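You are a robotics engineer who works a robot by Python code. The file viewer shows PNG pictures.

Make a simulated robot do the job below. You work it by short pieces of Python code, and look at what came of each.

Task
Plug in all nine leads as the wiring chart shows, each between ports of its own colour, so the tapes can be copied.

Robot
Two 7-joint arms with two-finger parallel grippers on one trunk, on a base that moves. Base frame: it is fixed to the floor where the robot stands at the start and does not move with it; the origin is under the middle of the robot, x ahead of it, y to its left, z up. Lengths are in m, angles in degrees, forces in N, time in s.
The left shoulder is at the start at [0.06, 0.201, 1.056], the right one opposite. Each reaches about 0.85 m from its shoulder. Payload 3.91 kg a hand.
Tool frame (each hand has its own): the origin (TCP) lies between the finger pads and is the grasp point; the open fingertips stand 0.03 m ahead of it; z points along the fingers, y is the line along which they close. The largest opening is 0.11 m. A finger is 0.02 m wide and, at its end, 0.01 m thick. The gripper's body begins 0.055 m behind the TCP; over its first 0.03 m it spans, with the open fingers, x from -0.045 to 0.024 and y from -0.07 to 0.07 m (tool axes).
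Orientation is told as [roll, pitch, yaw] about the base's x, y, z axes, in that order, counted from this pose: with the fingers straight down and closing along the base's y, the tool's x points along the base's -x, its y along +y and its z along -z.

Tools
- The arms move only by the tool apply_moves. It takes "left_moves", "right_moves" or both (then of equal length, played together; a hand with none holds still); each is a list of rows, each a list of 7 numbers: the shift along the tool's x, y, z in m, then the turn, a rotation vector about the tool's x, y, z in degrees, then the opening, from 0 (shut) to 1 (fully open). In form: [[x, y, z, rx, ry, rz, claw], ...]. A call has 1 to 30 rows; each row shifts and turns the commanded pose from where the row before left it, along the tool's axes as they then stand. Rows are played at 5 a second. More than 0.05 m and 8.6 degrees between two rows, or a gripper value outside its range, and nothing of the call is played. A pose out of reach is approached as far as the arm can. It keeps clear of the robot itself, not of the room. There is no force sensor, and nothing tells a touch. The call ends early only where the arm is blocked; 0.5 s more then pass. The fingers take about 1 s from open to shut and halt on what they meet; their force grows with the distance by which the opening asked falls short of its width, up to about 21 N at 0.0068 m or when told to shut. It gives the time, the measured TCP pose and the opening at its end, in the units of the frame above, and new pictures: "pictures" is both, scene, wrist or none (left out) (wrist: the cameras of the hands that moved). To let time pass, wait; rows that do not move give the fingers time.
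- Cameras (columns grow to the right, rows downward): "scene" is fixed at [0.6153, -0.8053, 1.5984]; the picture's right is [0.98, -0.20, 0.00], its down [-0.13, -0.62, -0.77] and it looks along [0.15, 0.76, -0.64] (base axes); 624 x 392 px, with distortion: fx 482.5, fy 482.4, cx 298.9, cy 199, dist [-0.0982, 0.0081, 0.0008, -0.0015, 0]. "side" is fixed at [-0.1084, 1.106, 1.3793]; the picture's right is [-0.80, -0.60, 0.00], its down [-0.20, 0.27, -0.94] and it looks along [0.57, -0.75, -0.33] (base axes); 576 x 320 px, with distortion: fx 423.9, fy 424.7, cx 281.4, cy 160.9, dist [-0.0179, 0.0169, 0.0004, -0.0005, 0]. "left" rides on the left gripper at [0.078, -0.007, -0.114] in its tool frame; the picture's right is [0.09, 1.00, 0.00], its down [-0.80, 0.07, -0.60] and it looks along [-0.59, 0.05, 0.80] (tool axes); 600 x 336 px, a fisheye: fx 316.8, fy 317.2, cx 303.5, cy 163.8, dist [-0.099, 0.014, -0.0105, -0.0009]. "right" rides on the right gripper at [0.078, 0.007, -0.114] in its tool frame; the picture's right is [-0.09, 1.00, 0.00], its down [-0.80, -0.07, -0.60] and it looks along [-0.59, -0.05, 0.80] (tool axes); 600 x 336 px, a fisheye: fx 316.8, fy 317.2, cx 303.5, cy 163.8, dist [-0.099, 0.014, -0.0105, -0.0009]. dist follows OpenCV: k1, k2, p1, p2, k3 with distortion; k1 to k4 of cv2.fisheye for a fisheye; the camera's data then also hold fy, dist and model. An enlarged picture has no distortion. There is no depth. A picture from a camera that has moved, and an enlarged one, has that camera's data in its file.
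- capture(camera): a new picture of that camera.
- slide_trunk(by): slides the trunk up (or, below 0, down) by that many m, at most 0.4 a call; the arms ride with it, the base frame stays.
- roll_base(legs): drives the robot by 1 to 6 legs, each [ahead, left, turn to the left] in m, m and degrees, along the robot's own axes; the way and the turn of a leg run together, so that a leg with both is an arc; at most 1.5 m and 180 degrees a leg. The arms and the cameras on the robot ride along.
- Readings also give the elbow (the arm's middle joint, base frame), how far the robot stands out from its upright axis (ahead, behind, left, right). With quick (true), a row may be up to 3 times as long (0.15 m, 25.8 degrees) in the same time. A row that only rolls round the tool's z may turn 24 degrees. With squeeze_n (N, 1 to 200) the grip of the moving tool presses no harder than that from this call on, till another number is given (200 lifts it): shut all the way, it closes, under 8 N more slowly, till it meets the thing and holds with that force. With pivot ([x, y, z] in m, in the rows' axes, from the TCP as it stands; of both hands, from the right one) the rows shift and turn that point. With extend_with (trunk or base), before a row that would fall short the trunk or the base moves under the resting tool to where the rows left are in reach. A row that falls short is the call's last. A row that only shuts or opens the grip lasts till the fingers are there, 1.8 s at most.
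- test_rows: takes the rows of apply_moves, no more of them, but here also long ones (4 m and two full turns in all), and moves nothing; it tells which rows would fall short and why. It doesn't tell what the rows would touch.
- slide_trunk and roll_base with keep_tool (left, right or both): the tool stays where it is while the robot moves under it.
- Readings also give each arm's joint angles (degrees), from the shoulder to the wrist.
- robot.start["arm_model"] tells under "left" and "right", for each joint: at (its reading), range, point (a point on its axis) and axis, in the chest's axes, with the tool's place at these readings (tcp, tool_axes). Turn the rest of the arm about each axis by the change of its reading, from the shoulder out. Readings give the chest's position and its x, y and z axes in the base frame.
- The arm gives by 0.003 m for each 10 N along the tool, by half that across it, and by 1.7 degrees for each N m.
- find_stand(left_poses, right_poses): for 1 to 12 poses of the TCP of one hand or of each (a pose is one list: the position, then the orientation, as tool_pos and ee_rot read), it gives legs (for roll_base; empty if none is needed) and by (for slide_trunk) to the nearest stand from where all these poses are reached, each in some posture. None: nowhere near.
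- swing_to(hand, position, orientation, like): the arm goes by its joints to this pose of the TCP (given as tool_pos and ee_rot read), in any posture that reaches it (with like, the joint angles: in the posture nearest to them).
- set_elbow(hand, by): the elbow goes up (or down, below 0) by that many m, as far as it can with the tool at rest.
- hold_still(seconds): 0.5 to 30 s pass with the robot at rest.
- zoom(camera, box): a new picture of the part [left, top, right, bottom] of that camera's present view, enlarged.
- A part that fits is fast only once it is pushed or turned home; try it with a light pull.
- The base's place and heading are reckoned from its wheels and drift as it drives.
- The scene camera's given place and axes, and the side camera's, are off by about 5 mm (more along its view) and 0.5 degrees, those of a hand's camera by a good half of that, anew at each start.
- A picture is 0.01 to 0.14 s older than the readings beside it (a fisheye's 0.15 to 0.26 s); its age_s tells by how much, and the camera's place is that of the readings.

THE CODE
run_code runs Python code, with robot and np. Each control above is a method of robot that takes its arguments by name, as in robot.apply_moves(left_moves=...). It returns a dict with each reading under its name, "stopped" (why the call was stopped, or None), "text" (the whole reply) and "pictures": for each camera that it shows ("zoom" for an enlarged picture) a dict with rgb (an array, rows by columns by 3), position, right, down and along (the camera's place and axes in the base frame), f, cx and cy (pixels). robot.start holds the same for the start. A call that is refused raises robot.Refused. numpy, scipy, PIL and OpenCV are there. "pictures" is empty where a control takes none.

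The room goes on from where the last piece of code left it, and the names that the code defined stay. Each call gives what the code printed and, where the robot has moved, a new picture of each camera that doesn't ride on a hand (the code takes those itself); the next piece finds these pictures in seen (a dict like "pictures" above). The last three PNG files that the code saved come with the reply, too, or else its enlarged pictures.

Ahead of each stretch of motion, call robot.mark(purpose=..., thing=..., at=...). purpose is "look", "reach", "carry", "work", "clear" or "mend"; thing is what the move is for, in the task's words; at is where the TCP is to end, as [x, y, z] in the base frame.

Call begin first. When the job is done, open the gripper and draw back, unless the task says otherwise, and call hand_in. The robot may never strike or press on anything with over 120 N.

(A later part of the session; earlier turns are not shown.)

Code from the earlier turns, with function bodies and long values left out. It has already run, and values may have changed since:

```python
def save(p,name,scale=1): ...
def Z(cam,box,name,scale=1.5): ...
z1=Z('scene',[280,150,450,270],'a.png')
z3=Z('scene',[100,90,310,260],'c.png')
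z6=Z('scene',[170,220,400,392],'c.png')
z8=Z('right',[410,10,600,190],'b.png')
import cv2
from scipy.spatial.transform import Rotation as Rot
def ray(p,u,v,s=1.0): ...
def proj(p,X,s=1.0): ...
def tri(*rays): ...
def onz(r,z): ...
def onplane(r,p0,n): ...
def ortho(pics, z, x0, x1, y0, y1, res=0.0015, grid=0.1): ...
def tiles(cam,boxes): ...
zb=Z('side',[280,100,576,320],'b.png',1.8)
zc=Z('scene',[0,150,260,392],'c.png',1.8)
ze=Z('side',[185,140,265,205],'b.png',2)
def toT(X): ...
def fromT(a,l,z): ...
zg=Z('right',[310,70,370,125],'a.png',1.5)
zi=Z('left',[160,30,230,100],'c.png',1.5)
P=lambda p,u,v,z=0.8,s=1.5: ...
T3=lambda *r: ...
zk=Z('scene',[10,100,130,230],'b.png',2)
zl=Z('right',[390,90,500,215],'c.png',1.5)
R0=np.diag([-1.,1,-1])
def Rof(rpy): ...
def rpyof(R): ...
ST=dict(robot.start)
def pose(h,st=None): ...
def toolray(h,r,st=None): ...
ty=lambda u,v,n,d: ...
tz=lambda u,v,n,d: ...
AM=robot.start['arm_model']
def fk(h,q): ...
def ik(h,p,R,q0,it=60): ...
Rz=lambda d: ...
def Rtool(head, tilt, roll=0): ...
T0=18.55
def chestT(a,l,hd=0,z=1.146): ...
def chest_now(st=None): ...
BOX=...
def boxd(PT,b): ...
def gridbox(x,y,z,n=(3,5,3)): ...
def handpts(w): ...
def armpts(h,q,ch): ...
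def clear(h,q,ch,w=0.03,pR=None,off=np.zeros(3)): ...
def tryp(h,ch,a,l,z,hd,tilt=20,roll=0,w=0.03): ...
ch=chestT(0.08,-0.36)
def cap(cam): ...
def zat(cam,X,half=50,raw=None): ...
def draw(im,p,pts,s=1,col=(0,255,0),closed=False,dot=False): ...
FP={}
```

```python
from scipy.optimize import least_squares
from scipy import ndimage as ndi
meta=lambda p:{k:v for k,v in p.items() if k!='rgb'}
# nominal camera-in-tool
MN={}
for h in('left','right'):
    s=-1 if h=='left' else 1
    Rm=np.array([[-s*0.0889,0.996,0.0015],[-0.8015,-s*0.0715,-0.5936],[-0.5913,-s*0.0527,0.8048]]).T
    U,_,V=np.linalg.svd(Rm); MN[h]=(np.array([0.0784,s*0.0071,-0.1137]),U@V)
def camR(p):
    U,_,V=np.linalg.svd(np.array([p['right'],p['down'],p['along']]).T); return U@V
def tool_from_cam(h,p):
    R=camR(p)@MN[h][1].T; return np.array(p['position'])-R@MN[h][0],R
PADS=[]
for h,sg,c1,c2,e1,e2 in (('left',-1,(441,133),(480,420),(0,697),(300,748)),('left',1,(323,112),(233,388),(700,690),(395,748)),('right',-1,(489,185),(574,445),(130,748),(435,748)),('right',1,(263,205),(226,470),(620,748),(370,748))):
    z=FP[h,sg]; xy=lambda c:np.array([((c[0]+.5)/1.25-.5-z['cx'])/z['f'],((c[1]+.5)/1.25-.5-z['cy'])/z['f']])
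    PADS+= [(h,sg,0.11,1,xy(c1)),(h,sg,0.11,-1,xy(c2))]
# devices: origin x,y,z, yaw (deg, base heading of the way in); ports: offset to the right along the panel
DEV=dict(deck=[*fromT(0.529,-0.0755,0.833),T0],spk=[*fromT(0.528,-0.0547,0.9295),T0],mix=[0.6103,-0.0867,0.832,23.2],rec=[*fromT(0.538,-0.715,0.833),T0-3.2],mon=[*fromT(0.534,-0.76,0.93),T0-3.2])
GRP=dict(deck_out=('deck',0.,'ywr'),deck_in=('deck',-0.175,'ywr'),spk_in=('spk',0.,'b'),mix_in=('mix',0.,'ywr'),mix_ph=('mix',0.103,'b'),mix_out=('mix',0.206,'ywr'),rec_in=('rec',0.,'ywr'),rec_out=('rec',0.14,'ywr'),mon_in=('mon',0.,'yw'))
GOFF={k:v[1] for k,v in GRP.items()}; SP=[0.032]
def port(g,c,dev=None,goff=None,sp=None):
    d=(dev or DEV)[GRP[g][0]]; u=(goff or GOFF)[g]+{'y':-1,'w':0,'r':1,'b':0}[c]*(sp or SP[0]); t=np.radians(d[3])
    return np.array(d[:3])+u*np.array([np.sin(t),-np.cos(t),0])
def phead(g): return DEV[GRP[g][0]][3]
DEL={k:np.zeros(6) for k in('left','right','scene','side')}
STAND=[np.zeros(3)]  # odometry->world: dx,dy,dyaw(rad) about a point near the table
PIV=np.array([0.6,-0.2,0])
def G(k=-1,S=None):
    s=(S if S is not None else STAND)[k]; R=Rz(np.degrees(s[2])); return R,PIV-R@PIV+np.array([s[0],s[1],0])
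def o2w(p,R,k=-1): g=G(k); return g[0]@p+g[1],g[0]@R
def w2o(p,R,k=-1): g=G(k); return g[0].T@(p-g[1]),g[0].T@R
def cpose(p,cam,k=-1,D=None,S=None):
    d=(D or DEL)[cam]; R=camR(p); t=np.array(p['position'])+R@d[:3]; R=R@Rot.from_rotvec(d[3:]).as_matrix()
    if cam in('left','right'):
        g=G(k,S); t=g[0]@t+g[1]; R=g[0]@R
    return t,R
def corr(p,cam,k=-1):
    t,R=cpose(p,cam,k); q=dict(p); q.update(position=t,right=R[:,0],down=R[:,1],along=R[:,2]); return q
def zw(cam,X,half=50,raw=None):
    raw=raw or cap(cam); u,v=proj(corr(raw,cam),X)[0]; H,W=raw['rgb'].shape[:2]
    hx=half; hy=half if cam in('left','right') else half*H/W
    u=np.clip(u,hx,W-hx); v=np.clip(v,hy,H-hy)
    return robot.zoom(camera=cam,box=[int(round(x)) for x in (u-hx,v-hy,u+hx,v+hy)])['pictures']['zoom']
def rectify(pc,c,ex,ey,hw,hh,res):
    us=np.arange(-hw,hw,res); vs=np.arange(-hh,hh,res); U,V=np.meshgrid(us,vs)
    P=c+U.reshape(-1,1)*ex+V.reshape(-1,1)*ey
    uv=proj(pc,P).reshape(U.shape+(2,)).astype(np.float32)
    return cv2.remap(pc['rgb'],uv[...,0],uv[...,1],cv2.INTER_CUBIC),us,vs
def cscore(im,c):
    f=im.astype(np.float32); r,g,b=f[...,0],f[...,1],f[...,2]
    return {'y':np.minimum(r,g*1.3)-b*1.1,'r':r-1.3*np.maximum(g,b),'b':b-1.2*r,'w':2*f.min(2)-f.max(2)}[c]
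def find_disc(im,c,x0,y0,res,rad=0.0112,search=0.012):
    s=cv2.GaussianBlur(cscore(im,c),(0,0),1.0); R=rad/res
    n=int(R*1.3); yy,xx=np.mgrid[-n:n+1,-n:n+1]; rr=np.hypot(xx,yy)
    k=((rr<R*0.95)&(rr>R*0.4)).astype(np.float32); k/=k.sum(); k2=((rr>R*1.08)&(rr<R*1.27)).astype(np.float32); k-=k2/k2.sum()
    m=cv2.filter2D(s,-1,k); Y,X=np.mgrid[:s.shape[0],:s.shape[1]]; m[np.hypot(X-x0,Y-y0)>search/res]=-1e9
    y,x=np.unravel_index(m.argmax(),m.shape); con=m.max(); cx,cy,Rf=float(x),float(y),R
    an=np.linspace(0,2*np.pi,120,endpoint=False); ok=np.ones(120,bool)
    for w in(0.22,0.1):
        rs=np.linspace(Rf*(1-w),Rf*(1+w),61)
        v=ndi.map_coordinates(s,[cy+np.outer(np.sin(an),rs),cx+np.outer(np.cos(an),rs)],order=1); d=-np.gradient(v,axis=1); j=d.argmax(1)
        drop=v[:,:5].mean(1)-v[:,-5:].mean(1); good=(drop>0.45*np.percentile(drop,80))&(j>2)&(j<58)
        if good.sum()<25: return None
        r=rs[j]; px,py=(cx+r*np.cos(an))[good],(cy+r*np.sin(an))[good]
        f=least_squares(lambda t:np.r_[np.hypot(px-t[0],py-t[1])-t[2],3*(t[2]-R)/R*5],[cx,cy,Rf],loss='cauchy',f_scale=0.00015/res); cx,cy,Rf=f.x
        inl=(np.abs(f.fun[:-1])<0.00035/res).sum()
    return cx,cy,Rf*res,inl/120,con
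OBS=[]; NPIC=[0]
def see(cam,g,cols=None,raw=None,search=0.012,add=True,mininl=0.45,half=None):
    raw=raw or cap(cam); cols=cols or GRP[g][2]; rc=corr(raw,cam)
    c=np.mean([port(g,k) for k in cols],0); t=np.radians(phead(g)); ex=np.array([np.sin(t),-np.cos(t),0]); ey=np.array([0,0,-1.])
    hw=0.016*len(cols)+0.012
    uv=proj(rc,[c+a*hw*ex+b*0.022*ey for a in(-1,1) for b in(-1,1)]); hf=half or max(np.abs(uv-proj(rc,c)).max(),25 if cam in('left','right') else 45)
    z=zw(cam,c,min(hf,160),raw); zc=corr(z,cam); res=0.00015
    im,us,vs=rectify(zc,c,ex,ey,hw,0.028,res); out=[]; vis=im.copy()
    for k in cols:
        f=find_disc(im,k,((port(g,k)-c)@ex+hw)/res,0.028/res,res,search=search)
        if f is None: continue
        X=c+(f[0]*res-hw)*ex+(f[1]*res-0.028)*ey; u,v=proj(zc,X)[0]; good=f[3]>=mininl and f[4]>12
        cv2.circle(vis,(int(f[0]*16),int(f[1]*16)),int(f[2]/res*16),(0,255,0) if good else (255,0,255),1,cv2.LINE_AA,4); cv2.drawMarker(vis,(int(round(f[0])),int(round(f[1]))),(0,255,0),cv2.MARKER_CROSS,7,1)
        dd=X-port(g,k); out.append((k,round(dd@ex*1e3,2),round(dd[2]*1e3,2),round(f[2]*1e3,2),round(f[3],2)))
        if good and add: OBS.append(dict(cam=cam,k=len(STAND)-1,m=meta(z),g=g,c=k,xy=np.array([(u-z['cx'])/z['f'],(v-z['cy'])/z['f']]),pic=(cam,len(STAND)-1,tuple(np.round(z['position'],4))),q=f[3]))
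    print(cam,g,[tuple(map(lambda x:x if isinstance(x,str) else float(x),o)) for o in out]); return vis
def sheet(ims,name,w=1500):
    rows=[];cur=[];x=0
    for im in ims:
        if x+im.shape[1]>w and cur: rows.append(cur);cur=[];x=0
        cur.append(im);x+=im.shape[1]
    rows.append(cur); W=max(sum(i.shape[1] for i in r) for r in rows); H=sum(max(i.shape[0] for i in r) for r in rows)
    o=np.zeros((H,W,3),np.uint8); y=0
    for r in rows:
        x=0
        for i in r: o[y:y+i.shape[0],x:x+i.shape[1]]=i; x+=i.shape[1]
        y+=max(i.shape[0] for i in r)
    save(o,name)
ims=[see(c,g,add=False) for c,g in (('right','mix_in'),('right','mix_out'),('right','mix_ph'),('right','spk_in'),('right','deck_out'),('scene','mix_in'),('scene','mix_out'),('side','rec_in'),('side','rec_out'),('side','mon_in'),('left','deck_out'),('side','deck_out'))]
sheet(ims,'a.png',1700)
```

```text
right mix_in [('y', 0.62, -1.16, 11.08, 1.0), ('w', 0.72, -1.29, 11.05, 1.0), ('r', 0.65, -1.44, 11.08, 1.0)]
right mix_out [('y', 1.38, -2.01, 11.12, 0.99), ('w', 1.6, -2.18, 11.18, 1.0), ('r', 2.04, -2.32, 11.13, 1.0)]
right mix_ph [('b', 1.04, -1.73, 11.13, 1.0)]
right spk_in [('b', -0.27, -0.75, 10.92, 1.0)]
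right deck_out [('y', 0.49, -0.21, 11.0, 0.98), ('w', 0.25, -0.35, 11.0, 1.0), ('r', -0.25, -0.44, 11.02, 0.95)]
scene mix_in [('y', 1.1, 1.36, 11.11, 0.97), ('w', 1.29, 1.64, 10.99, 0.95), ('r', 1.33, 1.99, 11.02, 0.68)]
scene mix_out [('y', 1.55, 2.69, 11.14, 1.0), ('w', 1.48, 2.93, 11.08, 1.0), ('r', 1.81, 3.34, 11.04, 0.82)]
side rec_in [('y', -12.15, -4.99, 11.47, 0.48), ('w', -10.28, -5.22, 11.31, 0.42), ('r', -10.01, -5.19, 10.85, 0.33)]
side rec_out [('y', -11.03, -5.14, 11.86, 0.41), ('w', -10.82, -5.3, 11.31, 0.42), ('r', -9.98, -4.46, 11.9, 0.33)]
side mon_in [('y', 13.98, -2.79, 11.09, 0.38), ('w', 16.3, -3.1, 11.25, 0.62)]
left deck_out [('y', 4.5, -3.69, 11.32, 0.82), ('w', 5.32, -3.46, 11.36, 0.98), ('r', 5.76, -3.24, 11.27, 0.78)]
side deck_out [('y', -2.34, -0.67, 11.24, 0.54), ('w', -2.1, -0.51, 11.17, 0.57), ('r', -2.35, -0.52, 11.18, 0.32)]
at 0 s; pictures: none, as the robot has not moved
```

```python
ims=[see(c,g,search=0.018,mininl=0.3) for c,g in (('right','mix_in'),('right','mix_out'),('right','mix_ph'),('right','spk_in'),('right','deck_out'),('scene','mix_in'),('scene','mix_out'),('scene','mix_ph'),('scene','deck_out'),('left','deck_out'),('left','spk_in'),('side','deck_out'),('side','rec_in'),('side','rec_out'))]
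PTS=[]  # free points: list of sightings (cam, stand, meta, xy)
def sight(cam,z,u,v,s=1.5): return dict(cam=cam,k=len(STAND)-1,m=meta(z),xy=np.array([((u+.5)/s-.5-z['cx'])/z['f'],((v+.5)/s-.5-z['cy'])/z['f']]),pic=(cam,len(STAND)-1,tuple(np.round(z['position'],4))))
PTS.append([sight('right',zg,513,323),sight('scene',z6,172,237)])
PTS.append([sight('right',zg,584,552),sight('scene',z6,233,215)])
PTS.append([sight('left',zi,530,237),sight('scene',z3,227,304),sight('right',z8,560,552)])
PTS.append([sight('left',zi,684,563),sight('scene',z3,276,287),sight('right',z8,549,596)])
for a,b in (((181,91),(213,578)),((246,76),(0,0)),((558,326),(518,292)),((617,298),(423,285)),((372,140),(272,467)),((435,133),(205,440))):
    if b[0]: PTS.append([sight('scene',z1,*a),sight('side',ze,*((313,602) if a==(181,91) else b),2)])
PADP=np.array([0.0096,0.0007,0.0])
def BA(verbose=True,hs=0.0003):
    global DEV,GOFF,DEL,STAND,PADP
    dk=list(DEV); gk=[g for g in GRP if GRP[g][1]!=0]; ck=list(DEL)
    pics=sorted({o['pic'] for o in OBS+sum(PTS,[]) if o['cam'] in('left','right')}); pi={p:i for i,p in enumerate(pics)}
    def rr(o):
        t,R=cpose(o['m'],o['cam'],o['k']); d=R@np.r_[o['xy'],1]; return t,d/np.linalg.norm(d)
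    P0=[tri(*[rr(o) for o in s])[0] for s in PTS]
    x0=np.r_[np.ravel([DEV[k] for k in dk]),[GOFF[g] for g in gk],SP[0],np.ravel([DEL[k] for k in ck]),np.ravel(STAND[1:]),PADP,np.ravel(P0),np.zeros(3*len(pics))]
    allo=OBS+sum(PTS,[]); CR=np.array([camR(o['m']) for o in allo]); CT=np.array([o['m']['position'] for o in allo]); XY=np.array([o['xy'] for o in allo])
    ci=np.array([ck.index(o['cam']) for o in allo]); si=np.array([o['k'] if o['cam'] in('left','right') else 0 for o in allo]); pj=np.array([pi.get(o['pic'],len(pics)) for o in allo])
    sig=np.array([(0.0004 if o['cam'] in('left','right') else 0.0005)/(o.get('q',0.5)**1.5)*(2 if o['cam']=='side' else 1) for o in allo])
    pti=np.array([i for i,s in enumerate(PTS) for _ in s],int)
    def un(x):
        i=0; dev={k:x[4*j:4*j+4] for j,k in enumerate(dk)}; i=4*len(dk)
        go={g:0. for g in GRP}; go.update({g:x[i+j] for j,g in enumerate(gk)}); i+=len(gk); sp=x[i]; i+=1
        D=x[i:i+24].reshape(4,6); i+=24; n=len(STAND)-1; S=np.vstack([np.zeros(3),x[i:i+3*n].reshape(n,3)]); i+=3*n
        pp=x[i:i+3]; i+=3; P=x[i:i+3*len(PTS)].reshape(-1,3); i+=3*len(PTS); N=np.vstack([x[i:].reshape(-1,3),np.zeros(3)])
        return dev,go,sp,D,S,pp,P,N
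    def f(x,full=False):
        dev,go,sp,D,S,pp,P,N=un(x)
        pc={(g,c):port(g,c,dev,go,sp) for g in GRP for c in GRP[g][2]}
        X=np.vstack([[pc[o['g'],o['c']] for o in OBS],P[pti]])
        RD=Rot.from_rotvec(D[:,3:]).as_matrix(); gs=[G(k,S) for k in range(len(S))]; GR=np.array([g[0] for g in gs]); GT=np.array([g[1] for g in gs])
        Xo=np.einsum('nji,nj->ni',GR[si],X-GT[si])-CT-N[pj]
        c=np.einsum('nji,nj->ni',RD[ci],np.einsum('nji,nj->ni',CR,Xo)-D[ci,:3])
        e=c[:,:2]/c[:,2:]-XY
        if full: return e*c[:,2:]
        r=[(e/sig[:,None]).ravel(),N[:-1].ravel()/hs]
        for h,sg,w,sx,xy in PADS:
            j=ck.index(h); cc=RD[j].T@(MN[h][1].T@(np.array([sx*pp[0],sg*(w/2+pp[1]),0.03+pp[2]])-MN[h][0])-D[j,:3]); r.append((cc[:2]/cc[2]-xy)/0.0015)
        r.append((pp-[0.0097,0.0006,-0.0002])/[0.0004,0.0004,0.0003])
        for j,k in enumerate(ck): r.append(D[j]/(np.r_[[0.003]*3,[0.005]*3] if j<2 else np.r_[0.005,0.005,0.01,[0.009]*3]))
        r.append((np.diff(S,axis=0)/[0.01,0.01,0.015]).ravel())
        for k in dk: r.append((dev[k]-DEV0[k])/[0.02,0.02,0.01,3])
        r.append([(go[g]-GRP[g][1])/0.03 for g in gk]); r.append([(sp-0.032)/0.0002,(dev['deck'][2]-dev['mix'][2])/0.002,(dev['rec'][2]-dev['mix'][2])/0.002])
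        return np.concatenate([np.ravel(a) for a in r])
    s=least_squares(f,x0,loss='soft_l1',f_scale=2.0,x_scale='jac',max_nfev=40)
    dev,go,sp,D,S,pp,P,N=un(s.x); DEV={k:list(v) for k,v in dev.items()}; GOFF=go; SP[0]=sp; DEL={k:D[j] for j,k in enumerate(ck)}; STAND=list(S); PADP=pp
    e=f(s.x,True)*1e3
    if verbose:
        print('cost',round(s.cost,1),'n',len(allo),'rms mm',{k:round(float(np.sqrt((e[ci==j]**2).mean())),2) for j,k in enumerate(ck) if (ci==j).any()},'pose noise mm',N[:-1].std(0)*1e3,'sp',round(sp,5),'pad',pp*1e3)
        for k in ck: print(k,DEL[k][:3]*1e3,np.degrees(DEL[k][3:]))
        for k in dk: print(k,toT(DEV[k][:3]),round(DEV[k][3]-T0,2))
        print({g:round(GOFF[g],4) for g in gk},'stand',STAND[-1])
    return P,e,N
DEV0={k:np.array(v) for k,v in DEV.items()}
P_,e_,N_=BA(); print(toT(P_))
```

```text
right mix_in [('y', 0.62, -1.17, 11.08, 1.0), ('w', 0.71, -1.29, 11.04, 1.0), ('r', 0.65, -1.44, 11.08, 1.0)]
right mix_out [('y', 1.39, -2.02, 11.13, 1.0), ('w', 1.59, -2.18, 11.18, 1.0), ('r', 2.05, -2.29, 11.16, 1.0)]
right mix_ph [('b', 1.04, -1.72, 11.13, 1.0)]
right spk_in [('b', -0.27, -0.77, 10.93, 1.0)]
right deck_out [('y', 0.48, -0.24, 10.99, 0.99), ('w', 0.26, -0.35, 11.0, 1.0), ('r', -0.23, -0.47, 11.01, 0.97)]
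scene mix_in [('y', 1.09, 1.35, 11.1, 1.0), ('w', 1.29, 1.64, 10.99, 0.95), ('r', 1.26, 2.0, 11.01, 0.7)]
scene mix_out [('y', 1.53, 2.68, 11.16, 1.0), ('w', 1.49, 2.93, 11.07, 1.0), ('r', 1.75, 3.24, 11.06, 0.84)]
scene mix_ph [('b', 1.39, 2.24, 11.07, 0.88)]
scene deck_out [('y', 1.74, 1.15, 11.12, 0.81), ('w', 1.97, 1.51, 10.98, 0.74), ('r', 1.94, 1.81, 11.01, 0.37)]
left deck_out [('y', 4.54, -3.68, 11.36, 0.88), ('w', 5.31, -3.46, 11.36, 0.97), ('r', 5.83, -3.27, 11.24, 0.78)]
left spk_in [('b', 0.46, -0.8, 11.27, 0.93)]
side deck_out [('y', -2.33, -0.76, 11.32, 0.52), ('w', -2.31, -0.47, 11.14, 0.62), ('r', -2.68, -0.26, 10.83, 0.32)]
side rec_in [('y', -12.34, -4.99, 11.49, 0.46), ('w', -10.56, -5.14, 11.3, 0.42), ('r', -9.65, -5.58, 10.99, 0.25)]
side rec_out [('y', -11.63, -5.37, 11.55, 0.45), ('w', -10.73, -5.29, 11.31, 0.44), ('r', -8.86, -5.04, 11.0, 0.3)]
cost 8.9 n 53 rms mm {'left': 0.14, 'right': 0.11, 'scene': 0.25, 'side': 0.72} pose noise mm [0.0058 0.0071 0.0544] sp 0.03204 pad [ 9.4971  0.5503 -0.1971]
left [0.5884 0.6376 2.7789] [0.0137 0.0725 0.3021]
right [-2.0614 -1.6535 -4.7984] [-0.0188  0.4417  0.038 ]
scene [-2.0577  0.1645  0.5381] [ 0.0477 -0.0773  0.3949]
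side [-0.1082  0.9475 -2.4089] [ 0.072   0.0409 -0.0492]
deck [ 0.5272 -0.0705  0.8337] -0.11
spk [ 0.5271 -0.0486  0.929 ] 0.0
mix [ 0.5482 -0.2734  0.8338] 4.52
rec [ 0.5362 -0.6994  0.8333] -3.48
mon [ 0.534 -0.76   0.93 ] -3.2
{'deck_in': np.float64(-0.175), 'mix_ph': np.float64(0.1032), 'mix_out': np.float64(0.2062), 'rec_out': np.float64(0.1351)} stand [0. 0. 0.]
[[ 0.4645 -0.2755  0.8031]
 [ 0.5051 -0.2774  0.8019]
 [ 0.4567  0.1916  0.8035]
 [ 0.4973  0.1926  0.8028]
 [ 0.893  -0.0126  0.8014]
 [ 0.9543 -0.29    0.802 ]
 [ 0.9949 -0.2878  0.8014]
 [ 0.9624 -0.109   0.8012]
 [ 0.9967 -0.1223  0.8017]]
at 0 s; pictures: 102_zoom.png, 104_zoom.png, 106_zoom.png
```

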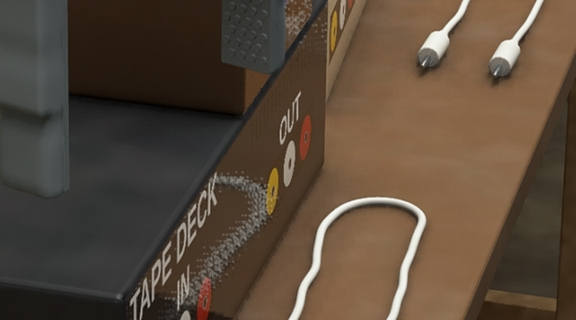

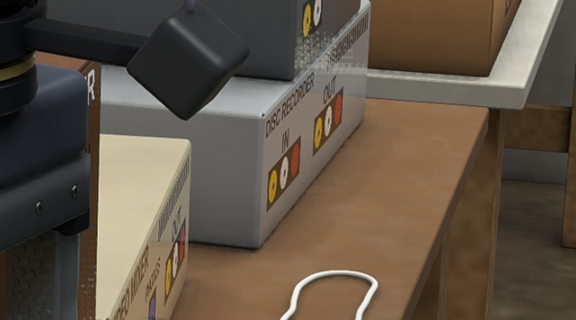

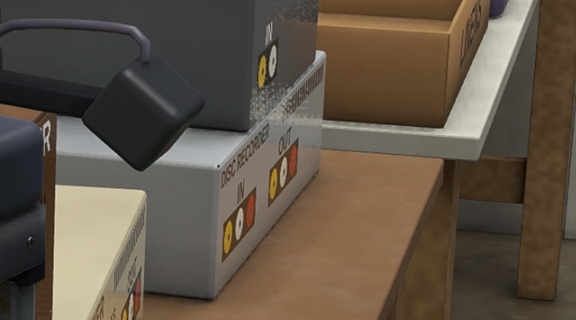

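```python
BOX.update(deck=(0.637,0.02,0,0.11,0.17,0.79,0.895),spk=(0.597,-0.049,0,0.07,0.062,0.89,1.06),mix=(0.666,-0.367,4.5,0.11,0.17,0.79,0.895),rec=(0.643,-0.80,-3.4,0.11,0.172,0.79,0.895),table=(0.785,-0.1,0,0.35,0.72,0.75,0.795))
for a0,zz in((0.0,1.056),(0.0,1.146),(-0.04,1.146),(0.04,1.056)):
  ch=chestT(a0,-0.38,0,zz); print(a0,zz)
  for n,h,a,l,z,hd in (('W2n','right',.466,-.305,.802,87),('W2f','left',.49,-.305,.802,87),('W1n','left',.456,.16,.802,90),('deck','left',.513,-.075,.833,0),('spk','left',.513,-.055,.93,0),('mixin','right',.533,-.276,.833,4.6),('mixout','left',.55,-.48,.833,4.6),('recin','right',.52,-.7,.833,-3),('recout','right',.51,-.84,.833,-3),('mon','right',.515,-.76,.93,-3)):
    r=tryp(h,ch,a,l,z,hd,27); print('  ',n,h,r[0],float(r[1]),float(r[2][0][0]),float(r[2][1][0]))
```

```text
0.0 1.056
   W2n right [-1, 63, 26, 95, -38, 27, -40] 0.0 0.053 0.024
   W2f left [-35, 67, -16, 83, -33, 58, 138] 0.0 0.032 0.007
   W1n left [3, 52, -45, 89, -18, 25, 78] 0.0 0.028 0.015
   deck left [3, 36, -17, 112, -14, 2, -5] 0.0 0.033 0.011
   spk left [3, 21, -14, 109, -16, 20, -6] 0.0 0.033 0.011
   mixin right [-38, 64, -3, 86, -59, 32, 80] 0.0 0.059 0.016
   mixout left [-44, 67, -11, 81, -45, 33, 78] 0.0 0.059 0.015
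   recin right [7, 36, -14, 110, -47, 5, 28] 0.0 0.035 0.013
   recout right [39, 35, 6, 97, -15, 14, -24] 0.0 0.038 0.016
   mon right [21, 21, 0, 104, -22, 23, -5] 0.0 0.037 0.015
0.0 1.146
   W2n right [1, 75, 22, 90, -48, 20, -37] 0.0 0.053 0.024
   W2f left [-36, 80, -21, 78, -28, 49, 137] 0.0 0.032 0.007
   W1n left [6, 67, -47, 84, -4, 17, 73] 0.0 0.028 0.015
   deck left [9, 50, -15, 109, -9, -10, -11] 0.0 0.033 0.011
   spk left [8, 34, -15, 111, -11, 5, -11] 0.0 0.033 0.011
   mixin right [-41, 76, -11, 83, -63, 21, 90] 0.0 0.059 0.016
   mixout left [-47, 80, -21, 78, -38, 22, 79] 0.0 0.059 0.015
   recin right [-1, 54, -30, 107, -48, -13, 37] 0.0 0.035 0.013
   recout right [43, 47, 6, 94, -29, 5, -14] 0.0 0.038 0.016
   mon right [23, 33, -3, 106, -32, 9, 3] 0.0 0.037 0.015
-0.04 1.146
   W2n right [3, 78, 26, 81, -44, 28, -44] 0.0 0.053 0.024
   W2f left [-33, 83, -23, 68, -24, 53, 131] 0.0 0.032 0.007
   W1n left [6, 70, -46, 75, -4, 24, 74] 0.0 0.028 0.015
   deck left [9, 53, -14, 100, -9, -4, -10] 0.0 0.033 0.011
   spk left [7, 38, -14, 102, -11, 9, -10] 0.0 0.033 0.011
   mixin right [-35, 78, -8, 74, -58, 25, 79] 0.0 0.059 0.016
   mixout left [-42, 82, -19, 68, -35, 26, 71] 0.0 0.059 0.015
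   recin right [6, 54, -19, 98, -47, -4, 33] 0.0 0.035 0.013
   recout right [40, 51, 7, 86, -28, 10, -13] 0.0 0.038 0.016
   mon right [23, 37, -1, 98, -31, 14, 3] 0.0 0.037 0.015
0.04 1.056
   W2n right [-4, 59, 23, 103, -40, 21, -34] 0.0 0.053 0.024
   W2f left [-36, 63, -13, 92, -37, 55, 145] 0.0 0.032 0.007
   W1n left [2, 49, -46, 97, -21, 19, 80] 0.0 0.028 0.015
   deck left [2, 32, -19, 120, -16, -2, -5] 0.0 0.033 0.011
   spk left [3, 16, -15, 116, -19, 17, -5] 0.0 0.033 0.011
   mixin right [-43, 61, -4, 94, -63, 30, 89] 0.0 0.059 0.016
   mixout left [-47, 64, -11, 89, -51, 32, 87] 0.0 0.059 0.015
   recin right [1, 33, -23, 118, -51, -2, 33] 0.0 0.035 0.013
   recout right [44, 31, 8, 105, -12, 11, -30] 0.0 0.038 0.016
   mon right [22, 16, -2, 112, -19, 20, -9] 0.0 0.037 0.015
at 0 s; pictures: none, as the robot has not moved
```

```python
def upd(r):
    global ST
    for k,v in r.items():
        if k not in('pictures','text'): ST[k]=v
    if r.get('stopped'): print('STOPPED:',r['stopped'],'|',r['text'][:600])
    return r
def base_now():
    x,y,h=ST['robot x, y, heading']; p,R=o2w(np.array([x,y,0.]),Rz(h)); return p,np.degrees(np.arctan2(R[1,0],R[0,0]))
def leg_to(a,l,hd=0):
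    p,h=base_now(); th=T0+hd-h; d=Rz(-h-th/2)@(fromT(a,l,0)-p); d=d/np.sinc(np.radians(th/2)/np.pi)
    return [float(d[0]),float(d[1]),float(th)]
CMD={}
def drive(legs,**k):
    r=upd(robot.roll_base(legs=legs,**k)); STAND.append(STAND[-1].copy()); CMD.clear()
    p,h=base_now(); print('base',toT(p),round(h-T0,2),'t',ST['time_s']); return r
def wpose(h): return o2w(*pose(h))
def show(h):
    p,R=wpose(h); print(h,'T',toT(p),'rpy',rpyof(R).round(1),'w',ST[h+'_grip_width'],'q',ST[h+'_joint angles'],'chest z',ST['chest position'][2],'t',ST['time_s'])
lg=leg_to(0.01,-0.38); print(lg)
robot.mark(purpose='reach',thing='white lead in front of the mixer',at=[0.575,-0.39,1.167])
r=drive([lg]); print(r['text']); show('left'); show('right')
L=cap('left');Rr=cap('right'); sheet([cv2.resize(x['rgb'],None,fx=1.4,fy=1.4) for x in (L,Rr)],'a.png',1700)
```

```text
[0.07242807228679055, -0.37328604701114887, 18.55]
base [ 0.0109 -0.3819  0.    ] 0.85 t 2.5
time_s: 2.5
left_tool_pos: [0.3173, 0.1865, 1.0578]
left_ee_rot: [-0.1, 0.1, 19.3]
left_grip_width: 0.1098
left_joint angles: [12.6, 5.0, -17.9, 95.8, -16.7, 69.9, -25.8]
left_elbow: [0.1115, -0.0236, 1.3696]
right_tool_pos: [0.5766, -0.3844, 1.1673]
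right_ee_rot: [-0.1, 0.0, 19.2]
right_grip_width: 0.1101
right_joint angles: [-10.1, 11.1, 13.1, 87.1, -20.9, 90.3, 24.6]
right_elbow: [0.3509, -0.6027, 1.3716]
trunk travel left (down, up): [-0.5, 0.09]
robot x, y, heading: [0.1318, -0.3586, 19.4]
stands out: [0.459, 0.287, 0.522, 0.377]
chest position: [0.1336, -0.3547, 1.0553]
chest axes: [[0.9437, 0.3307, -0.0012], [-0.3307, 0.9437, -0.0011], [0.0007, 0.0014, 1.0]]
left T [0.3601 0.0759 1.0578] rpy [-0.1  0.1 19.3] w 0.1098 q [12.6, 5.0, -17.9, 95.8, -16.7, 69.9, -25.8] chest z 1.0553 t 2.5
right T [ 0.4244 -0.5479  1.1673] rpy [-0.1  0.  19.2] w 0.1101 q [-10.1, 11.1, 13.1, 87.1, -20.9, 90.3, 24.6] chest z 1.0553 t 2.5
at 3 s; pictures: scene, side, a.png
```

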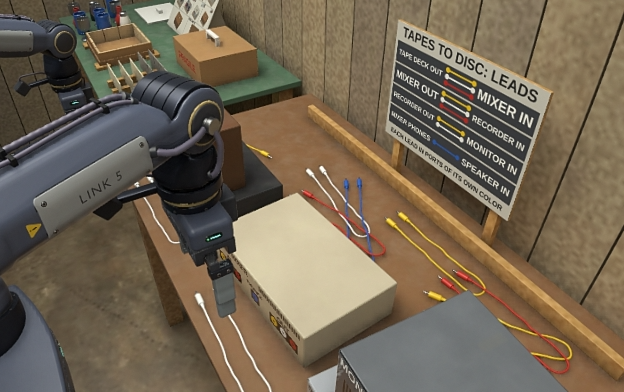

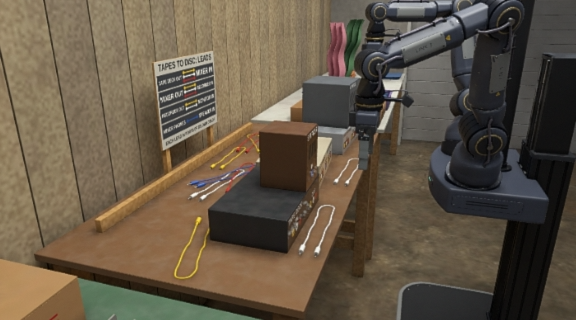

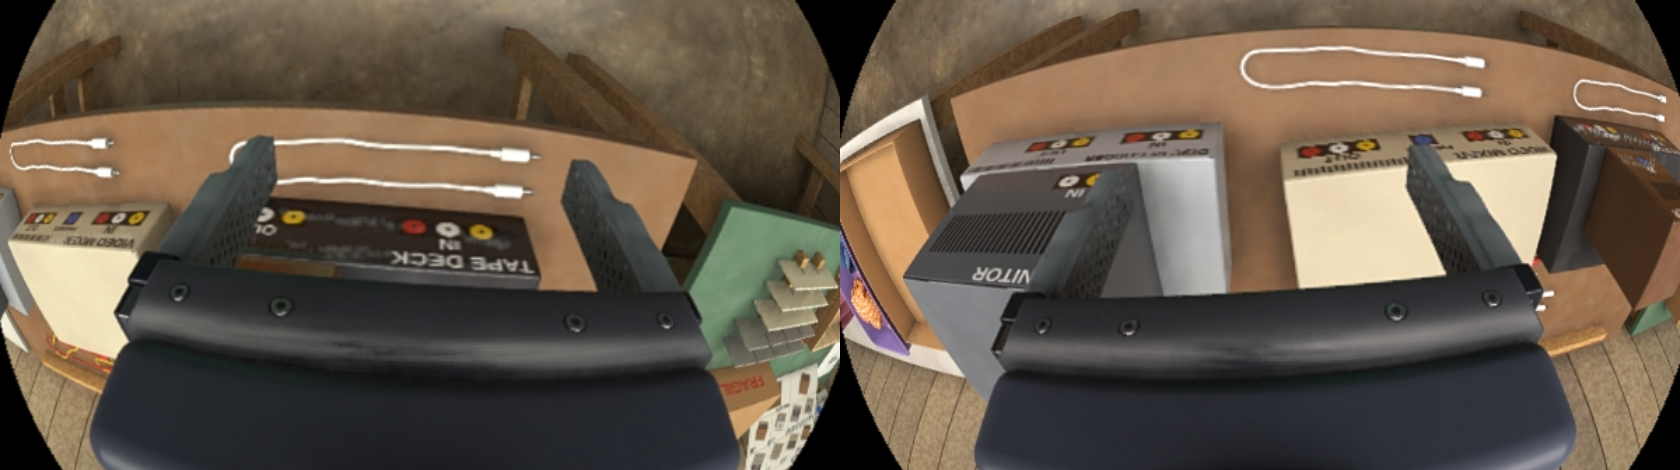

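```python
ims=[see(c,g,cols,search=0.016) for c,g,cols in (('right','mix_in',None),('right','mix_out',None),('right','rec_in',None),('right','rec_out',None),('right','mon_in','w'),('left','deck_in',None),('left','deck_out','y'),('left','mix_in',None),('left','mix_ph',None),('left','mix_out',None),('side','deck_in',None))]
sheet(ims,'a.png',1700)
```

```text
right mix_in [('y', -8.39, -2.3, 11.19, 0.98), ('w', -7.88, -2.06, 11.16, 1.0), ('r', -7.55, -1.78, 11.15, 0.97)]
right mix_out [('y', -6.22, -1.07, 11.09, 0.99), ('w', -6.15, -0.86, 11.13, 0.99), ('r', -5.85, -0.6, 11.1, 1.0)]
right rec_in [('y', -12.52, -8.86, 10.98, 0.22), ('w', -2.21, 13.66, 12.22, 0.2), ('r', -15.55, -6.26, 10.82, 0.08)]
right rec_out [('w', 8.25, 10.12, 11.32, 0.17), ('r', -13.79, -8.46, 11.46, 0.27)]
right mon_in [('w', 0.67, -13.81, 11.52, 1.0)]
left deck_in [('y', -11.83, 2.55, 11.05, 1.0), ('w', -11.97, 2.52, 11.05, 1.0), ('r', -12.1, 2.47, 11.04, 1.0)]
left deck_out [('y', -7.38, 2.39, 11.06, 1.0)]
left mix_in [('y', -8.26, 2.7, 11.1, 1.0), ('w', -8.24, 2.64, 11.04, 1.0), ('r', -8.38, 2.56, 11.05, 0.98)]
left mix_ph [('b', -8.47, 2.5, 11.13, 0.94)]
left mix_out [('y', -8.29, 2.22, 11.11, 0.95), ('w', -8.37, 2.12, 11.12, 0.95), ('r', -8.23, 2.13, 11.05, 0.65)]
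side deck_in [('y', -4.05, -1.25, 11.16, 0.55), ('w', -4.2, -0.87, 11.15, 0.78), ('r', -4.25, -0.57, 11.07, 0.44)]
at 3 s; pictures: a.png
```

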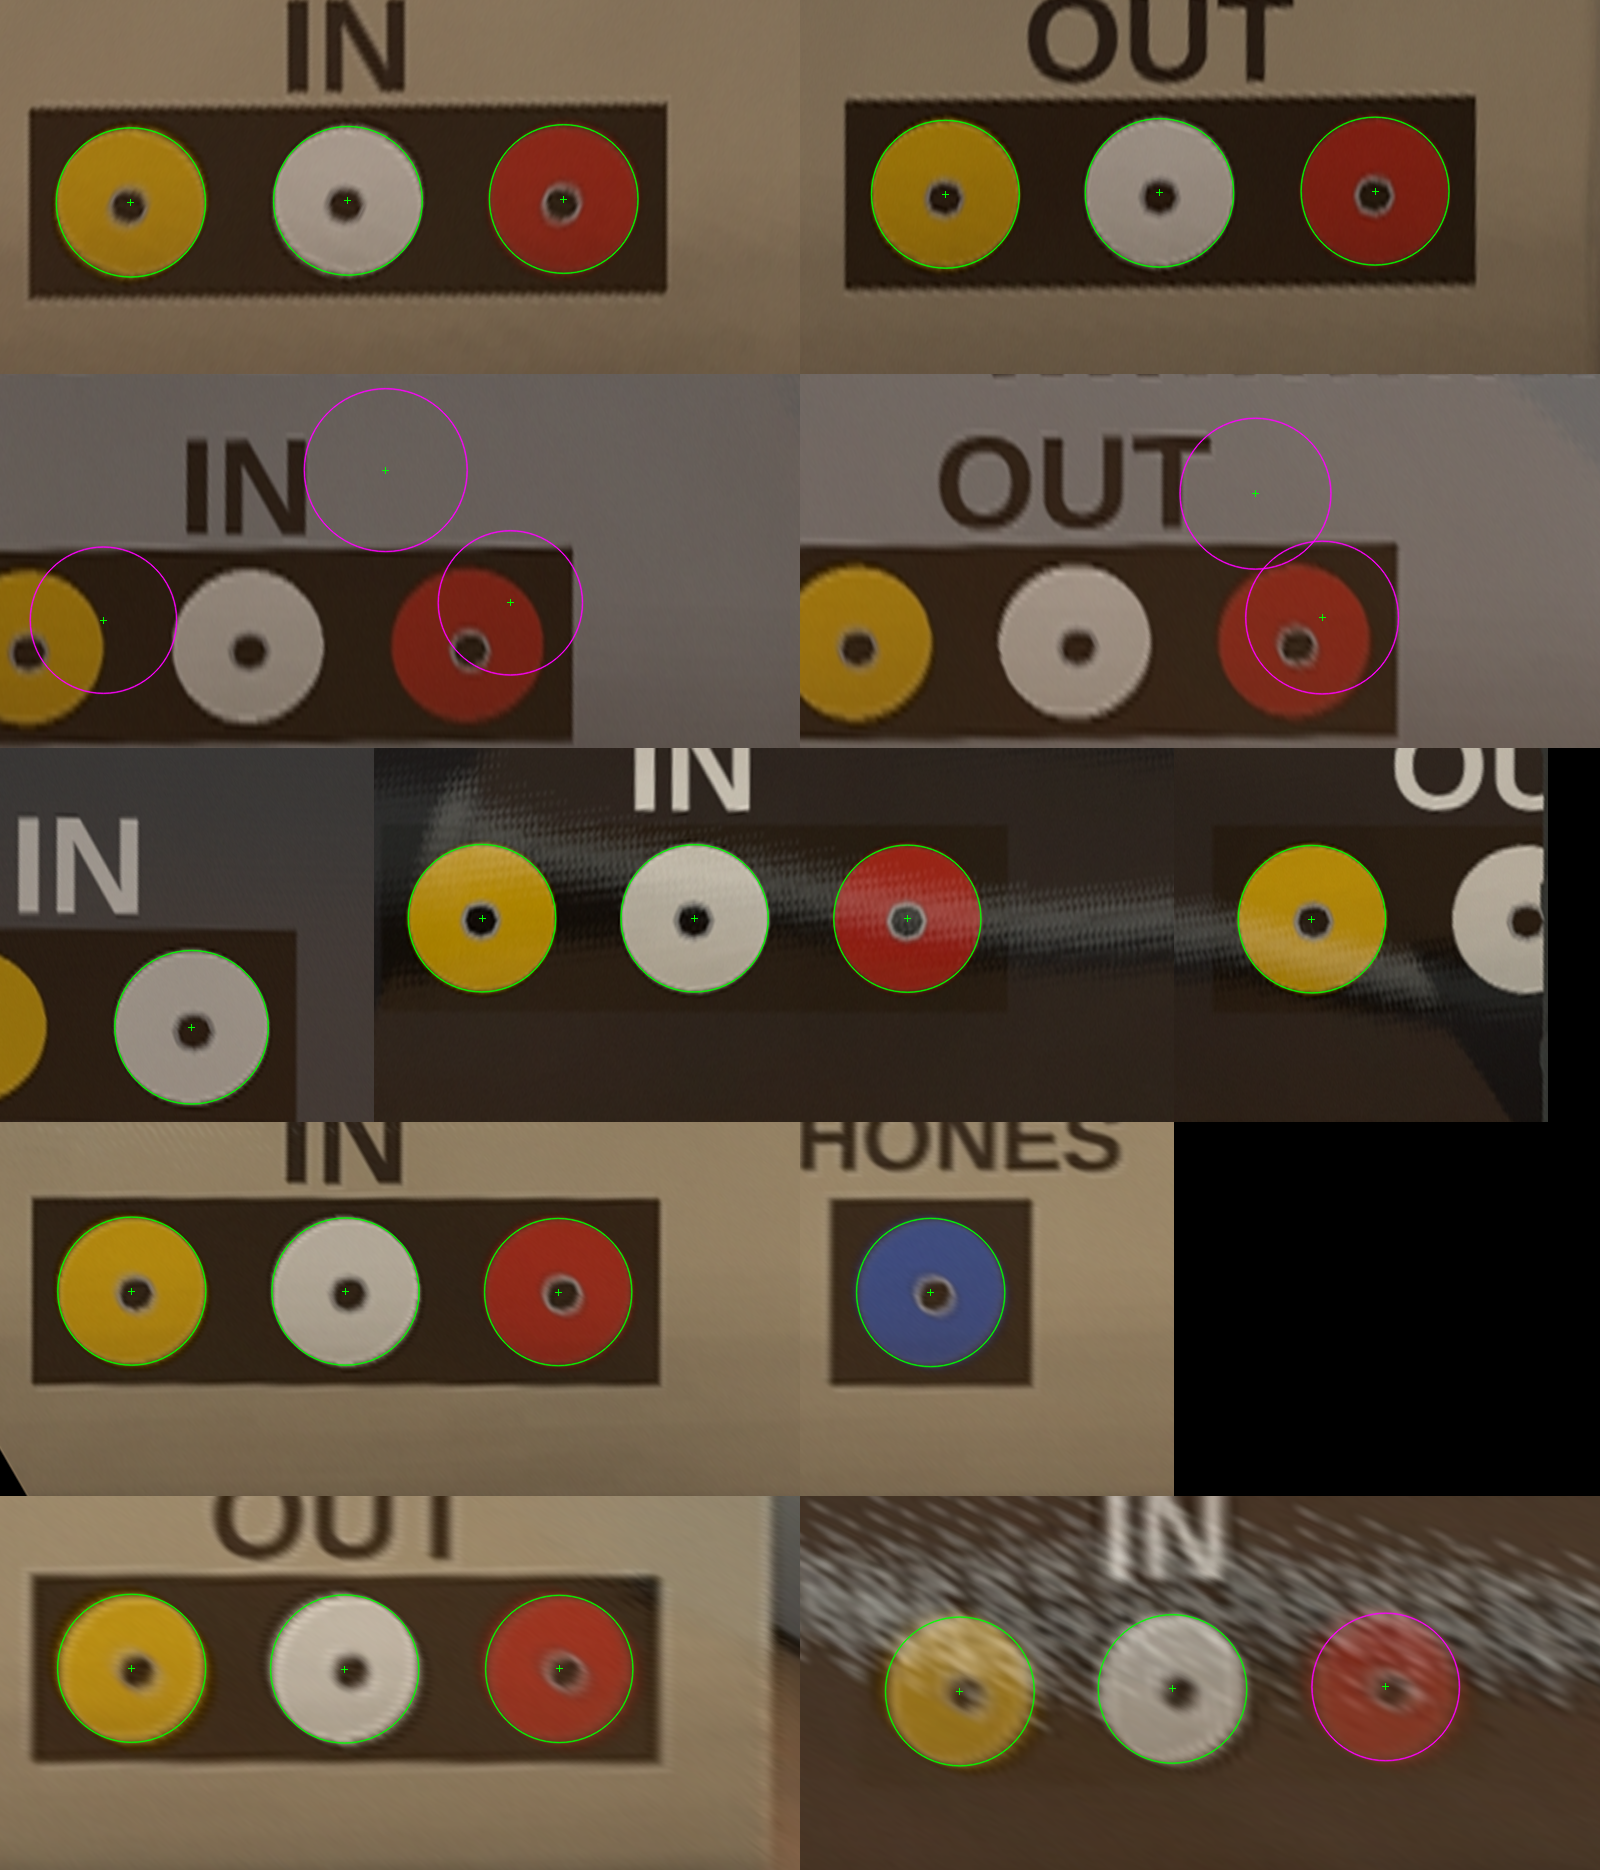

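```python
OBS=[o for o in OBS if not(o['cam']=='side' and o['g'].startswith('rec'))]
BA(False)
DEV['rec']=[*fromT(0.530,-0.688,0.8335),T0-3.4]
ims=[see(c,g,cols,search=0.012) for c,g,cols in (('right','rec_in',None),('right','rec_out',None))]
BA(False)
ims+=[see(c,g,cols,search=0.012,mininl=0.3) for c,g,cols in (('side','rec_in',None),('side','rec_out',None),('side','mon_in',None))]
sheet(ims,'a.png',1700); _=BA()
```

```text
right rec_in [('y', -8.86, 6.19, 10.93, 0.99), ('w', -9.12, 6.15, 10.9, 1.0), ('r', -9.54, 6.07, 10.93, 0.99)]
right rec_out [('y', -14.81, 6.07, 10.96, 0.99), ('w', -15.13, 6.01, 10.96, 0.98), ('r', -15.46, 5.95, 10.92, 0.92)]
side rec_in [('y', -5.72, 3.14, 11.17, 0.52), ('w', -5.53, 3.28, 11.08, 0.52), ('r', -5.48, 3.24, 10.65, 0.28)]
side rec_out [('y', -5.32, 3.63, 11.43, 0.42), ('w', -6.35, 3.75, 11.04, 0.42), ('r', -8.14, 3.81, 10.79, 0.29)]
side mon_in [('y', 10.25, -1.1, 10.27, 0.2), ('w', 4.17, -0.63, 10.44, 0.2)]
cost 23.6 n 78 rms mm {'left': 0.15, 'right': 0.17, 'scene': 0.31, 'side': 0.37} pose noise mm [0.5268 0.1939 0.168 ] sp 0.03212 pad [ 9.5007  0.5408 -0.1897]
left [0.5658 0.5743 2.979 ] [0.0095 0.0868 0.2261]
right [-1.8091 -2.336  -5.0365] [-0.2622  0.3579  0.1065]
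scene [-1.9786 -1.2183 -2.7323] [-0.0021  0.01    0.3542]
side [-0.1594 -0.8335 -0.6154] [-0.004   0.0205  0.2443]
deck [ 0.5285 -0.071   0.8336] -0.1
spk [ 0.5282 -0.0489  0.929 ] 0.0
mix [ 0.5491 -0.2742  0.8342] 4.54
rec [ 0.5334 -0.6803  0.8344] -3.42
mon [ 0.5283 -0.7608  0.9294] -3.2
{'deck_in': np.float64(-0.1806), 'mix_ph': np.float64(0.1035), 'mix_out': np.float64(0.2069), 'rec_out': np.float64(0.1355)} stand [ 0.0023 -0.0068 -0.0002]
at 3 s; pictures: a.png
```

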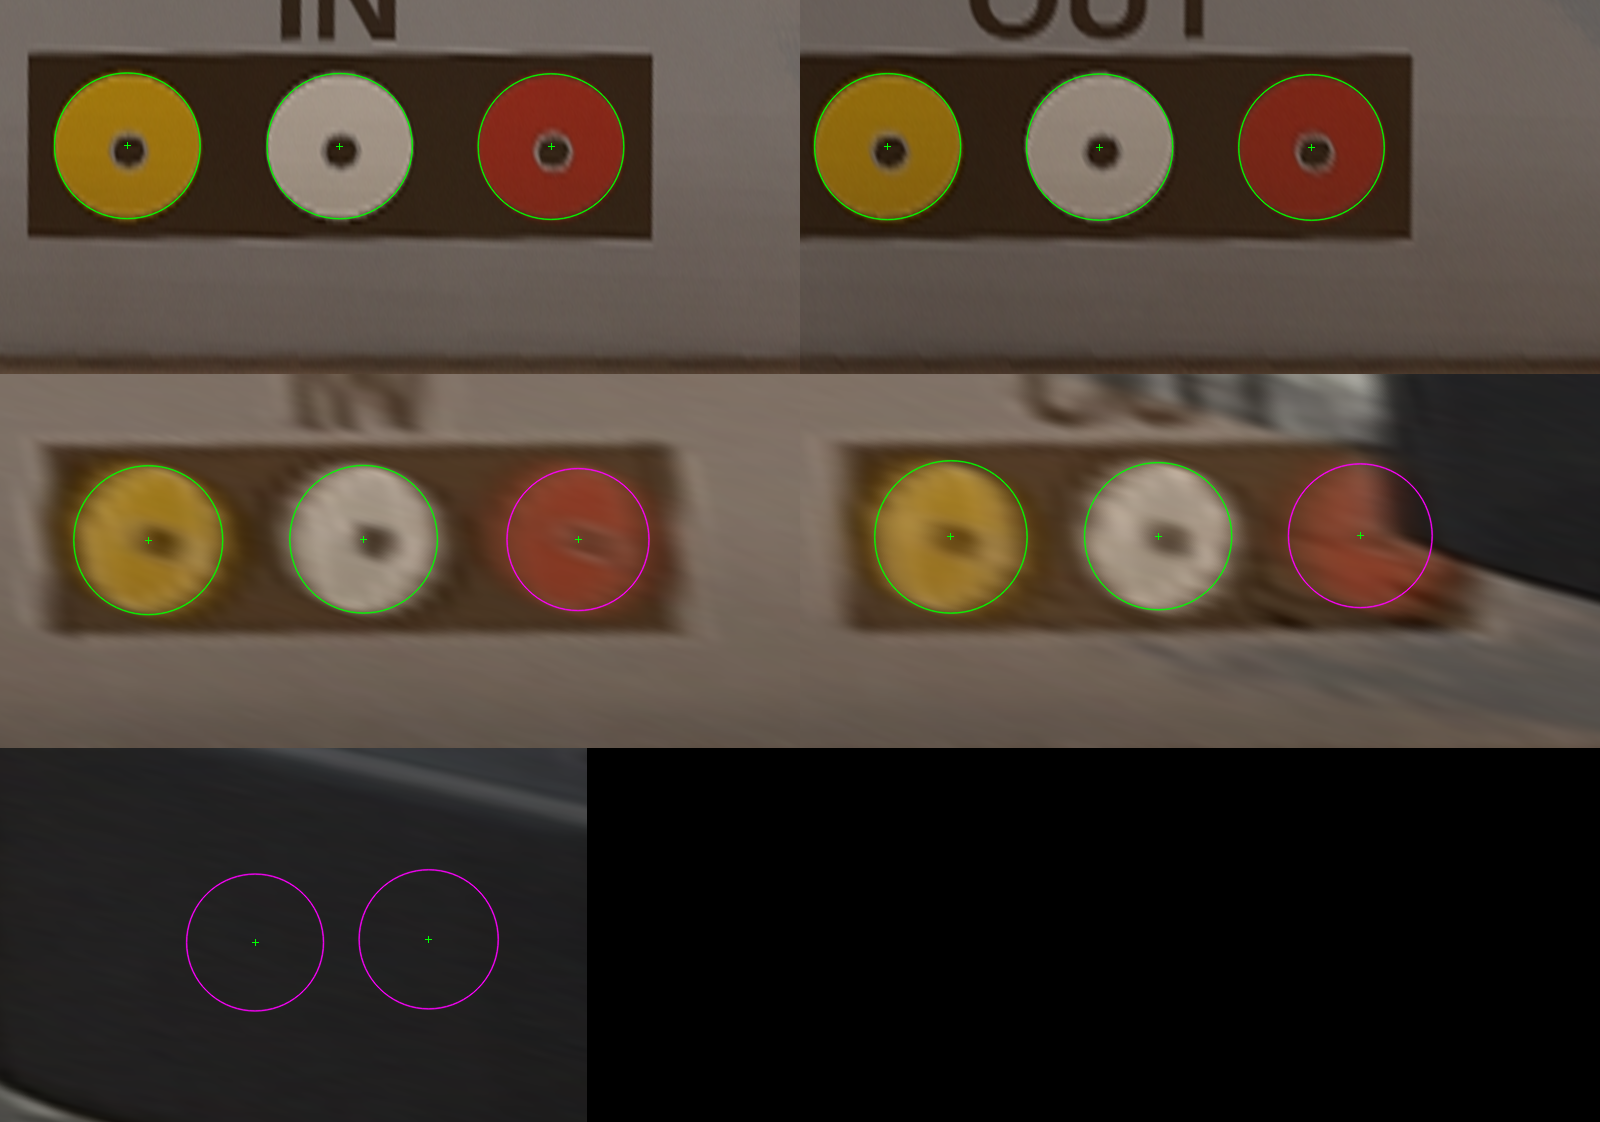

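```python
PL=dict(r=0.0065,L=0.026,pin=0.014,pr=0.00175)
def dirv(hd,pit=0):
    h,p=np.radians([hd,pit]); return np.array([np.cos(h)*np.cos(p),np.sin(h)*np.cos(p),np.sin(p)])
def silh(C,F,d,parts='sfr',n=14):
    r,L=PL['r'],PL['L']; w=C-F; s=w@d; v=w-s*d; D=np.linalg.norm(v); e1=v/D; e2=np.cross(d,e1); ph=np.arccos(r/D); P=[];T=[];K=[]
    for sg in(1,-1):
        for t in np.linspace(-L+0.0015,-0.0015,n): P.append(F+t*d+r*(np.cos(ph)*e1+sg*np.sin(ph)*e2)); T.append(d); K.append('s')
    for nm,s0,facing in(('f',0,s>0),('r',-L,s<-L)):
        an=np.linspace(ph+0.2,2*np.pi-ph-0.2,n) if facing else np.linspace(-ph+0.2,ph-0.2,n)
        for a in an: P.append(F+s0*d+r*(np.cos(a)*e1+np.sin(a)*e2)); T.append(-np.sin(a)*e1+np.cos(a)*e2); K.append(nm)
    for sg in(1,-1):
        for t in np.linspace(0.004,PL['pin']-0.002,6): P.append(F+t*d+sg*PL['pr']*e2); T.append(d); K.append('p')
    return np.array(P),np.array(T),np.array(K)
def drawplug(im,p,F,d,s=1,col=(0,255,0)):
    P,T,K=silh(np.array(p['position']),F,d)
    for x in proj(p,P,s): cv2.circle(im,(int(x[0]*16),int(x[1]*16)),14,col,-1,cv2.LINE_AA,4)
    draw(im,p,[F+PL['pin']*d],s,(255,0,255),dot=True)
def boxhit(C,X,lo,hi):
    D=X-C; D=np.where(np.abs(D)<1e-9,1e-9,D); t1=(lo-C)/D; t2=(hi-C)/D
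    a=np.minimum(t1,t2).max(1); b=np.maximum(t1,t2).min(1); return (a<b)&(a<1.0)&(b>0)
def fitplug(views,col,F,hd,pit,sig,hand=None,w=None,reach=(0.003,0.0015,0.0007),use='sfr',Rp=None):
    x0=np.r_[F,hd,pit]; x=x0.copy(); Rp=Rz(hd) if Rp is None else Rp
    S=[cv2.GaussianBlur(cscore(p['rgb'],col),(0,0),1.0) for p in views]
    for rc in reach:
        M=[]
        for p,s in zip(views,S):
            C=np.array(p['position']); F=x[:3]; d=dirv(*x[3:]); P,T,K=silh(C,F,d)
            uv=proj(p,P); t=proj(p,P+1e-4*T)-uv; t/=np.linalg.norm(t,axis=1)[:,None]; n=np.c_[-t[:,1],t[:,0]]
            n*=np.sign(((uv-proj(p,F-0.013*d))*n).sum(1))[:,None]
            ppm=p['f']/((F-C)@p['along']); ks=np.linspace(-rc*ppm,rc*ppm,41)
            v=ndi.map_coordinates(s,[uv[:,1:]+n[:,1:]*ks,uv[:,:1]+n[:,:1]*ks],order=1,mode='nearest'); g=-np.gradient(v,axis=1); j=g.argmax(1)
            drop=v[:,:4].mean(1)-v[:,-4:].mean(1); ok=np.isin(K,list(use))&(j>1)&(j<39)
            if hand is not None:
                tp,tR=hand; Ct=tR.T@(C-tp); Pt=(P-tp)@tR
                for sg in(1,-1):
                    ys=sorted([sg*(w/2+0.0004),sg*(w/2+0.017)]); ok&=~boxhit(Ct,Pt,np.array([-0.0105,ys[0],-0.06]),np.array([0.0105,ys[1],0.0305]))
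            if ok.sum()>3: ok&=drop>max(8,0.3*np.percentile(drop[ok],75))
            M.append((p,ok,uv+n*ks[j][:,None],n,ppm))
        def f(y):
            r=[]
            for p,ok,m,n,ppm in M:
                P,_,_=silh(np.array(p['position']),y[:3],dirv(*y[3:])); r.append((((proj(p,P)-m)*n).sum(1)/max(0.00015*ppm,0.6))[ok])
            return np.r_[np.concatenate(r)*0.5,np.r_[Rp.T@(y[:3]-x0[:3]),y[3:]-x0[3:]]/sig]
        # priors stay quadratic
        npr=5
        def loss(z):
            rho=np.vstack([np.log1p(z),1/(1+z),-1/(1+z)**2]); rho[0,-npr:]=z[-npr:]; rho[1,-npr:]=1; rho[2,-npr:]=0; return rho
        s_=least_squares(f,x,loss=loss,x_scale=[1e-3]*3+[1,1]); x=s_.x
    vis=[]
    for p,ok,m,n,ppm in M:
        im=p['rgb'].copy(); drawplug(im,p,x[:3],dirv(*x[3:]))
        for q in m[ok]: cv2.circle(im,(int(q[0]*16),int(q[1]*16)),10,(255,0,0) if col!='r' else (0,0,255),-1,cv2.LINE_AA,4)
        vis.append(im)
    return x,vis,[int(m[1].sum()) for m in M]
def findplug(pc,col,F,hd,z,search=0.015,dh=15):
    res=0.0004; ex=dirv(hd); ey=np.array([ex[1],-ex[0],0]); c=np.r_[F[:2],z]-0.013*ex; hw=search+0.035
    im,us,vs=rectify(pc,c,ex,ey,hw,hw,res); s=cscore(im,col); best=(-1e9,)
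    n=int(0.026/res); yy,xx=np.mgrid[-n:n+1,-n:n+1]*res; Y,X=np.mgrid[:s.shape[0],:s.shape[1]]*res-hw
    for a in np.arange(-dh,dh+.1,3):
        t=np.radians(a); u=xx*np.cos(t)-yy*np.sin(t); v=xx*np.sin(t)+yy*np.cos(t)
        ins=(np.abs(u)<0.013)&(np.abs(v)<0.006); out=((np.abs(u)<0.02)&(np.abs(v)>0.008)&(np.abs(v)<0.013))|((u>0.015)&(u<0.02)&(np.abs(v)<0.008))
        m=cv2.filter2D(s,-1,(ins/ins.sum()-out/out.sum()).astype(np.float32)); m[np.hypot(X,Y)>search]=-1e9
        i=np.unravel_index(m.argmax(),m.shape)
        if m[i]>best[0]: best=(m[i],c+X[i]*ex+Y[i]*ey,hd+a)
    return best[1]+0.013*dirv(best[2]),best[2]
ZP=[0.802]
def locate(cams,col,F,hd,z=None,search=0.012,sz=1e-5,half=40,dh=15):
    z=z or ZP[0]; V=[]
    for c in cams:
        V.append(corr(zw(c,np.r_[F[:2],z]-0.008*dirv(hd),half if c in('left','right') else 50),c))
    F,hd=findplug(V[0],col,F,hd,z,search,dh)
    x,vis,n=fitplug(V,col,F,hd,0,np.array([0.005,0.005,sz,8,0.05]))
    print(cams,col,'front T',toT(x[:3]),'head',round(x[3]-T0,1),'pitch',round(x[4],1),n); return x,vis
ims=[]
for a,l in((0.4645,-0.2895),(0.505,-0.2915)):
    for cams,sz in ((['right'],1e-5),(['left'],1e-5),(['scene'],1e-5),(['right','left','scene'],0.005)):
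        x,v=locate(cams,'w',fromT(a,l,0.802),T0+87,sz=sz,half=25)
    ims+=v
sheet(ims,'a.png',1900)
for h in('left','right'):
    p,R=pose(h); c=cap(h); print(h,R.T@(c['position']-p),np.degrees(Rot.from_matrix(MN[h][1].T@R.T@camR(c)).as_rotvec()))
```

```text
['right'] w front T [ 0.4643 -0.2896  0.802 ] head 85.5 pitch -0.0 [40]
['left'] w front T [ 0.4653 -0.2948  0.802 ] head 91.7 pitch -0.0 [22]
['scene'] w front T [ 0.4639 -0.2885  0.802 ] head 89.7 pitch 0.0 [38]
['right', 'left', 'scene'] w front T [ 0.4633 -0.2917  0.806 ] head 87.9 pitch -0.0 [30, 16, 30]
['right'] w front T [ 0.5043 -0.291   0.802 ] head 88.6 pitch -0.0 [40]
['left'] w front T [ 0.5058 -0.298   0.802 ] head 86.7 pitch -0.0 [18]
['scene'] w front T [ 0.5021 -0.3037  0.802 ] head 75.1 pitch 0.0 [21]
['right', 'left', 'scene'] w front T [ 0.5035 -0.2928  0.8055] head 87.7 pitch -0.0 [29, 16, 8]
left [ 0.0776 -0.0058 -0.1145] [-0.024  -0.027   0.0616]
right [ 0.0793  0.0055 -0.1142] [ 0.1241  0.186  -0.092 ]
at 3 s; pictures: a.png
```

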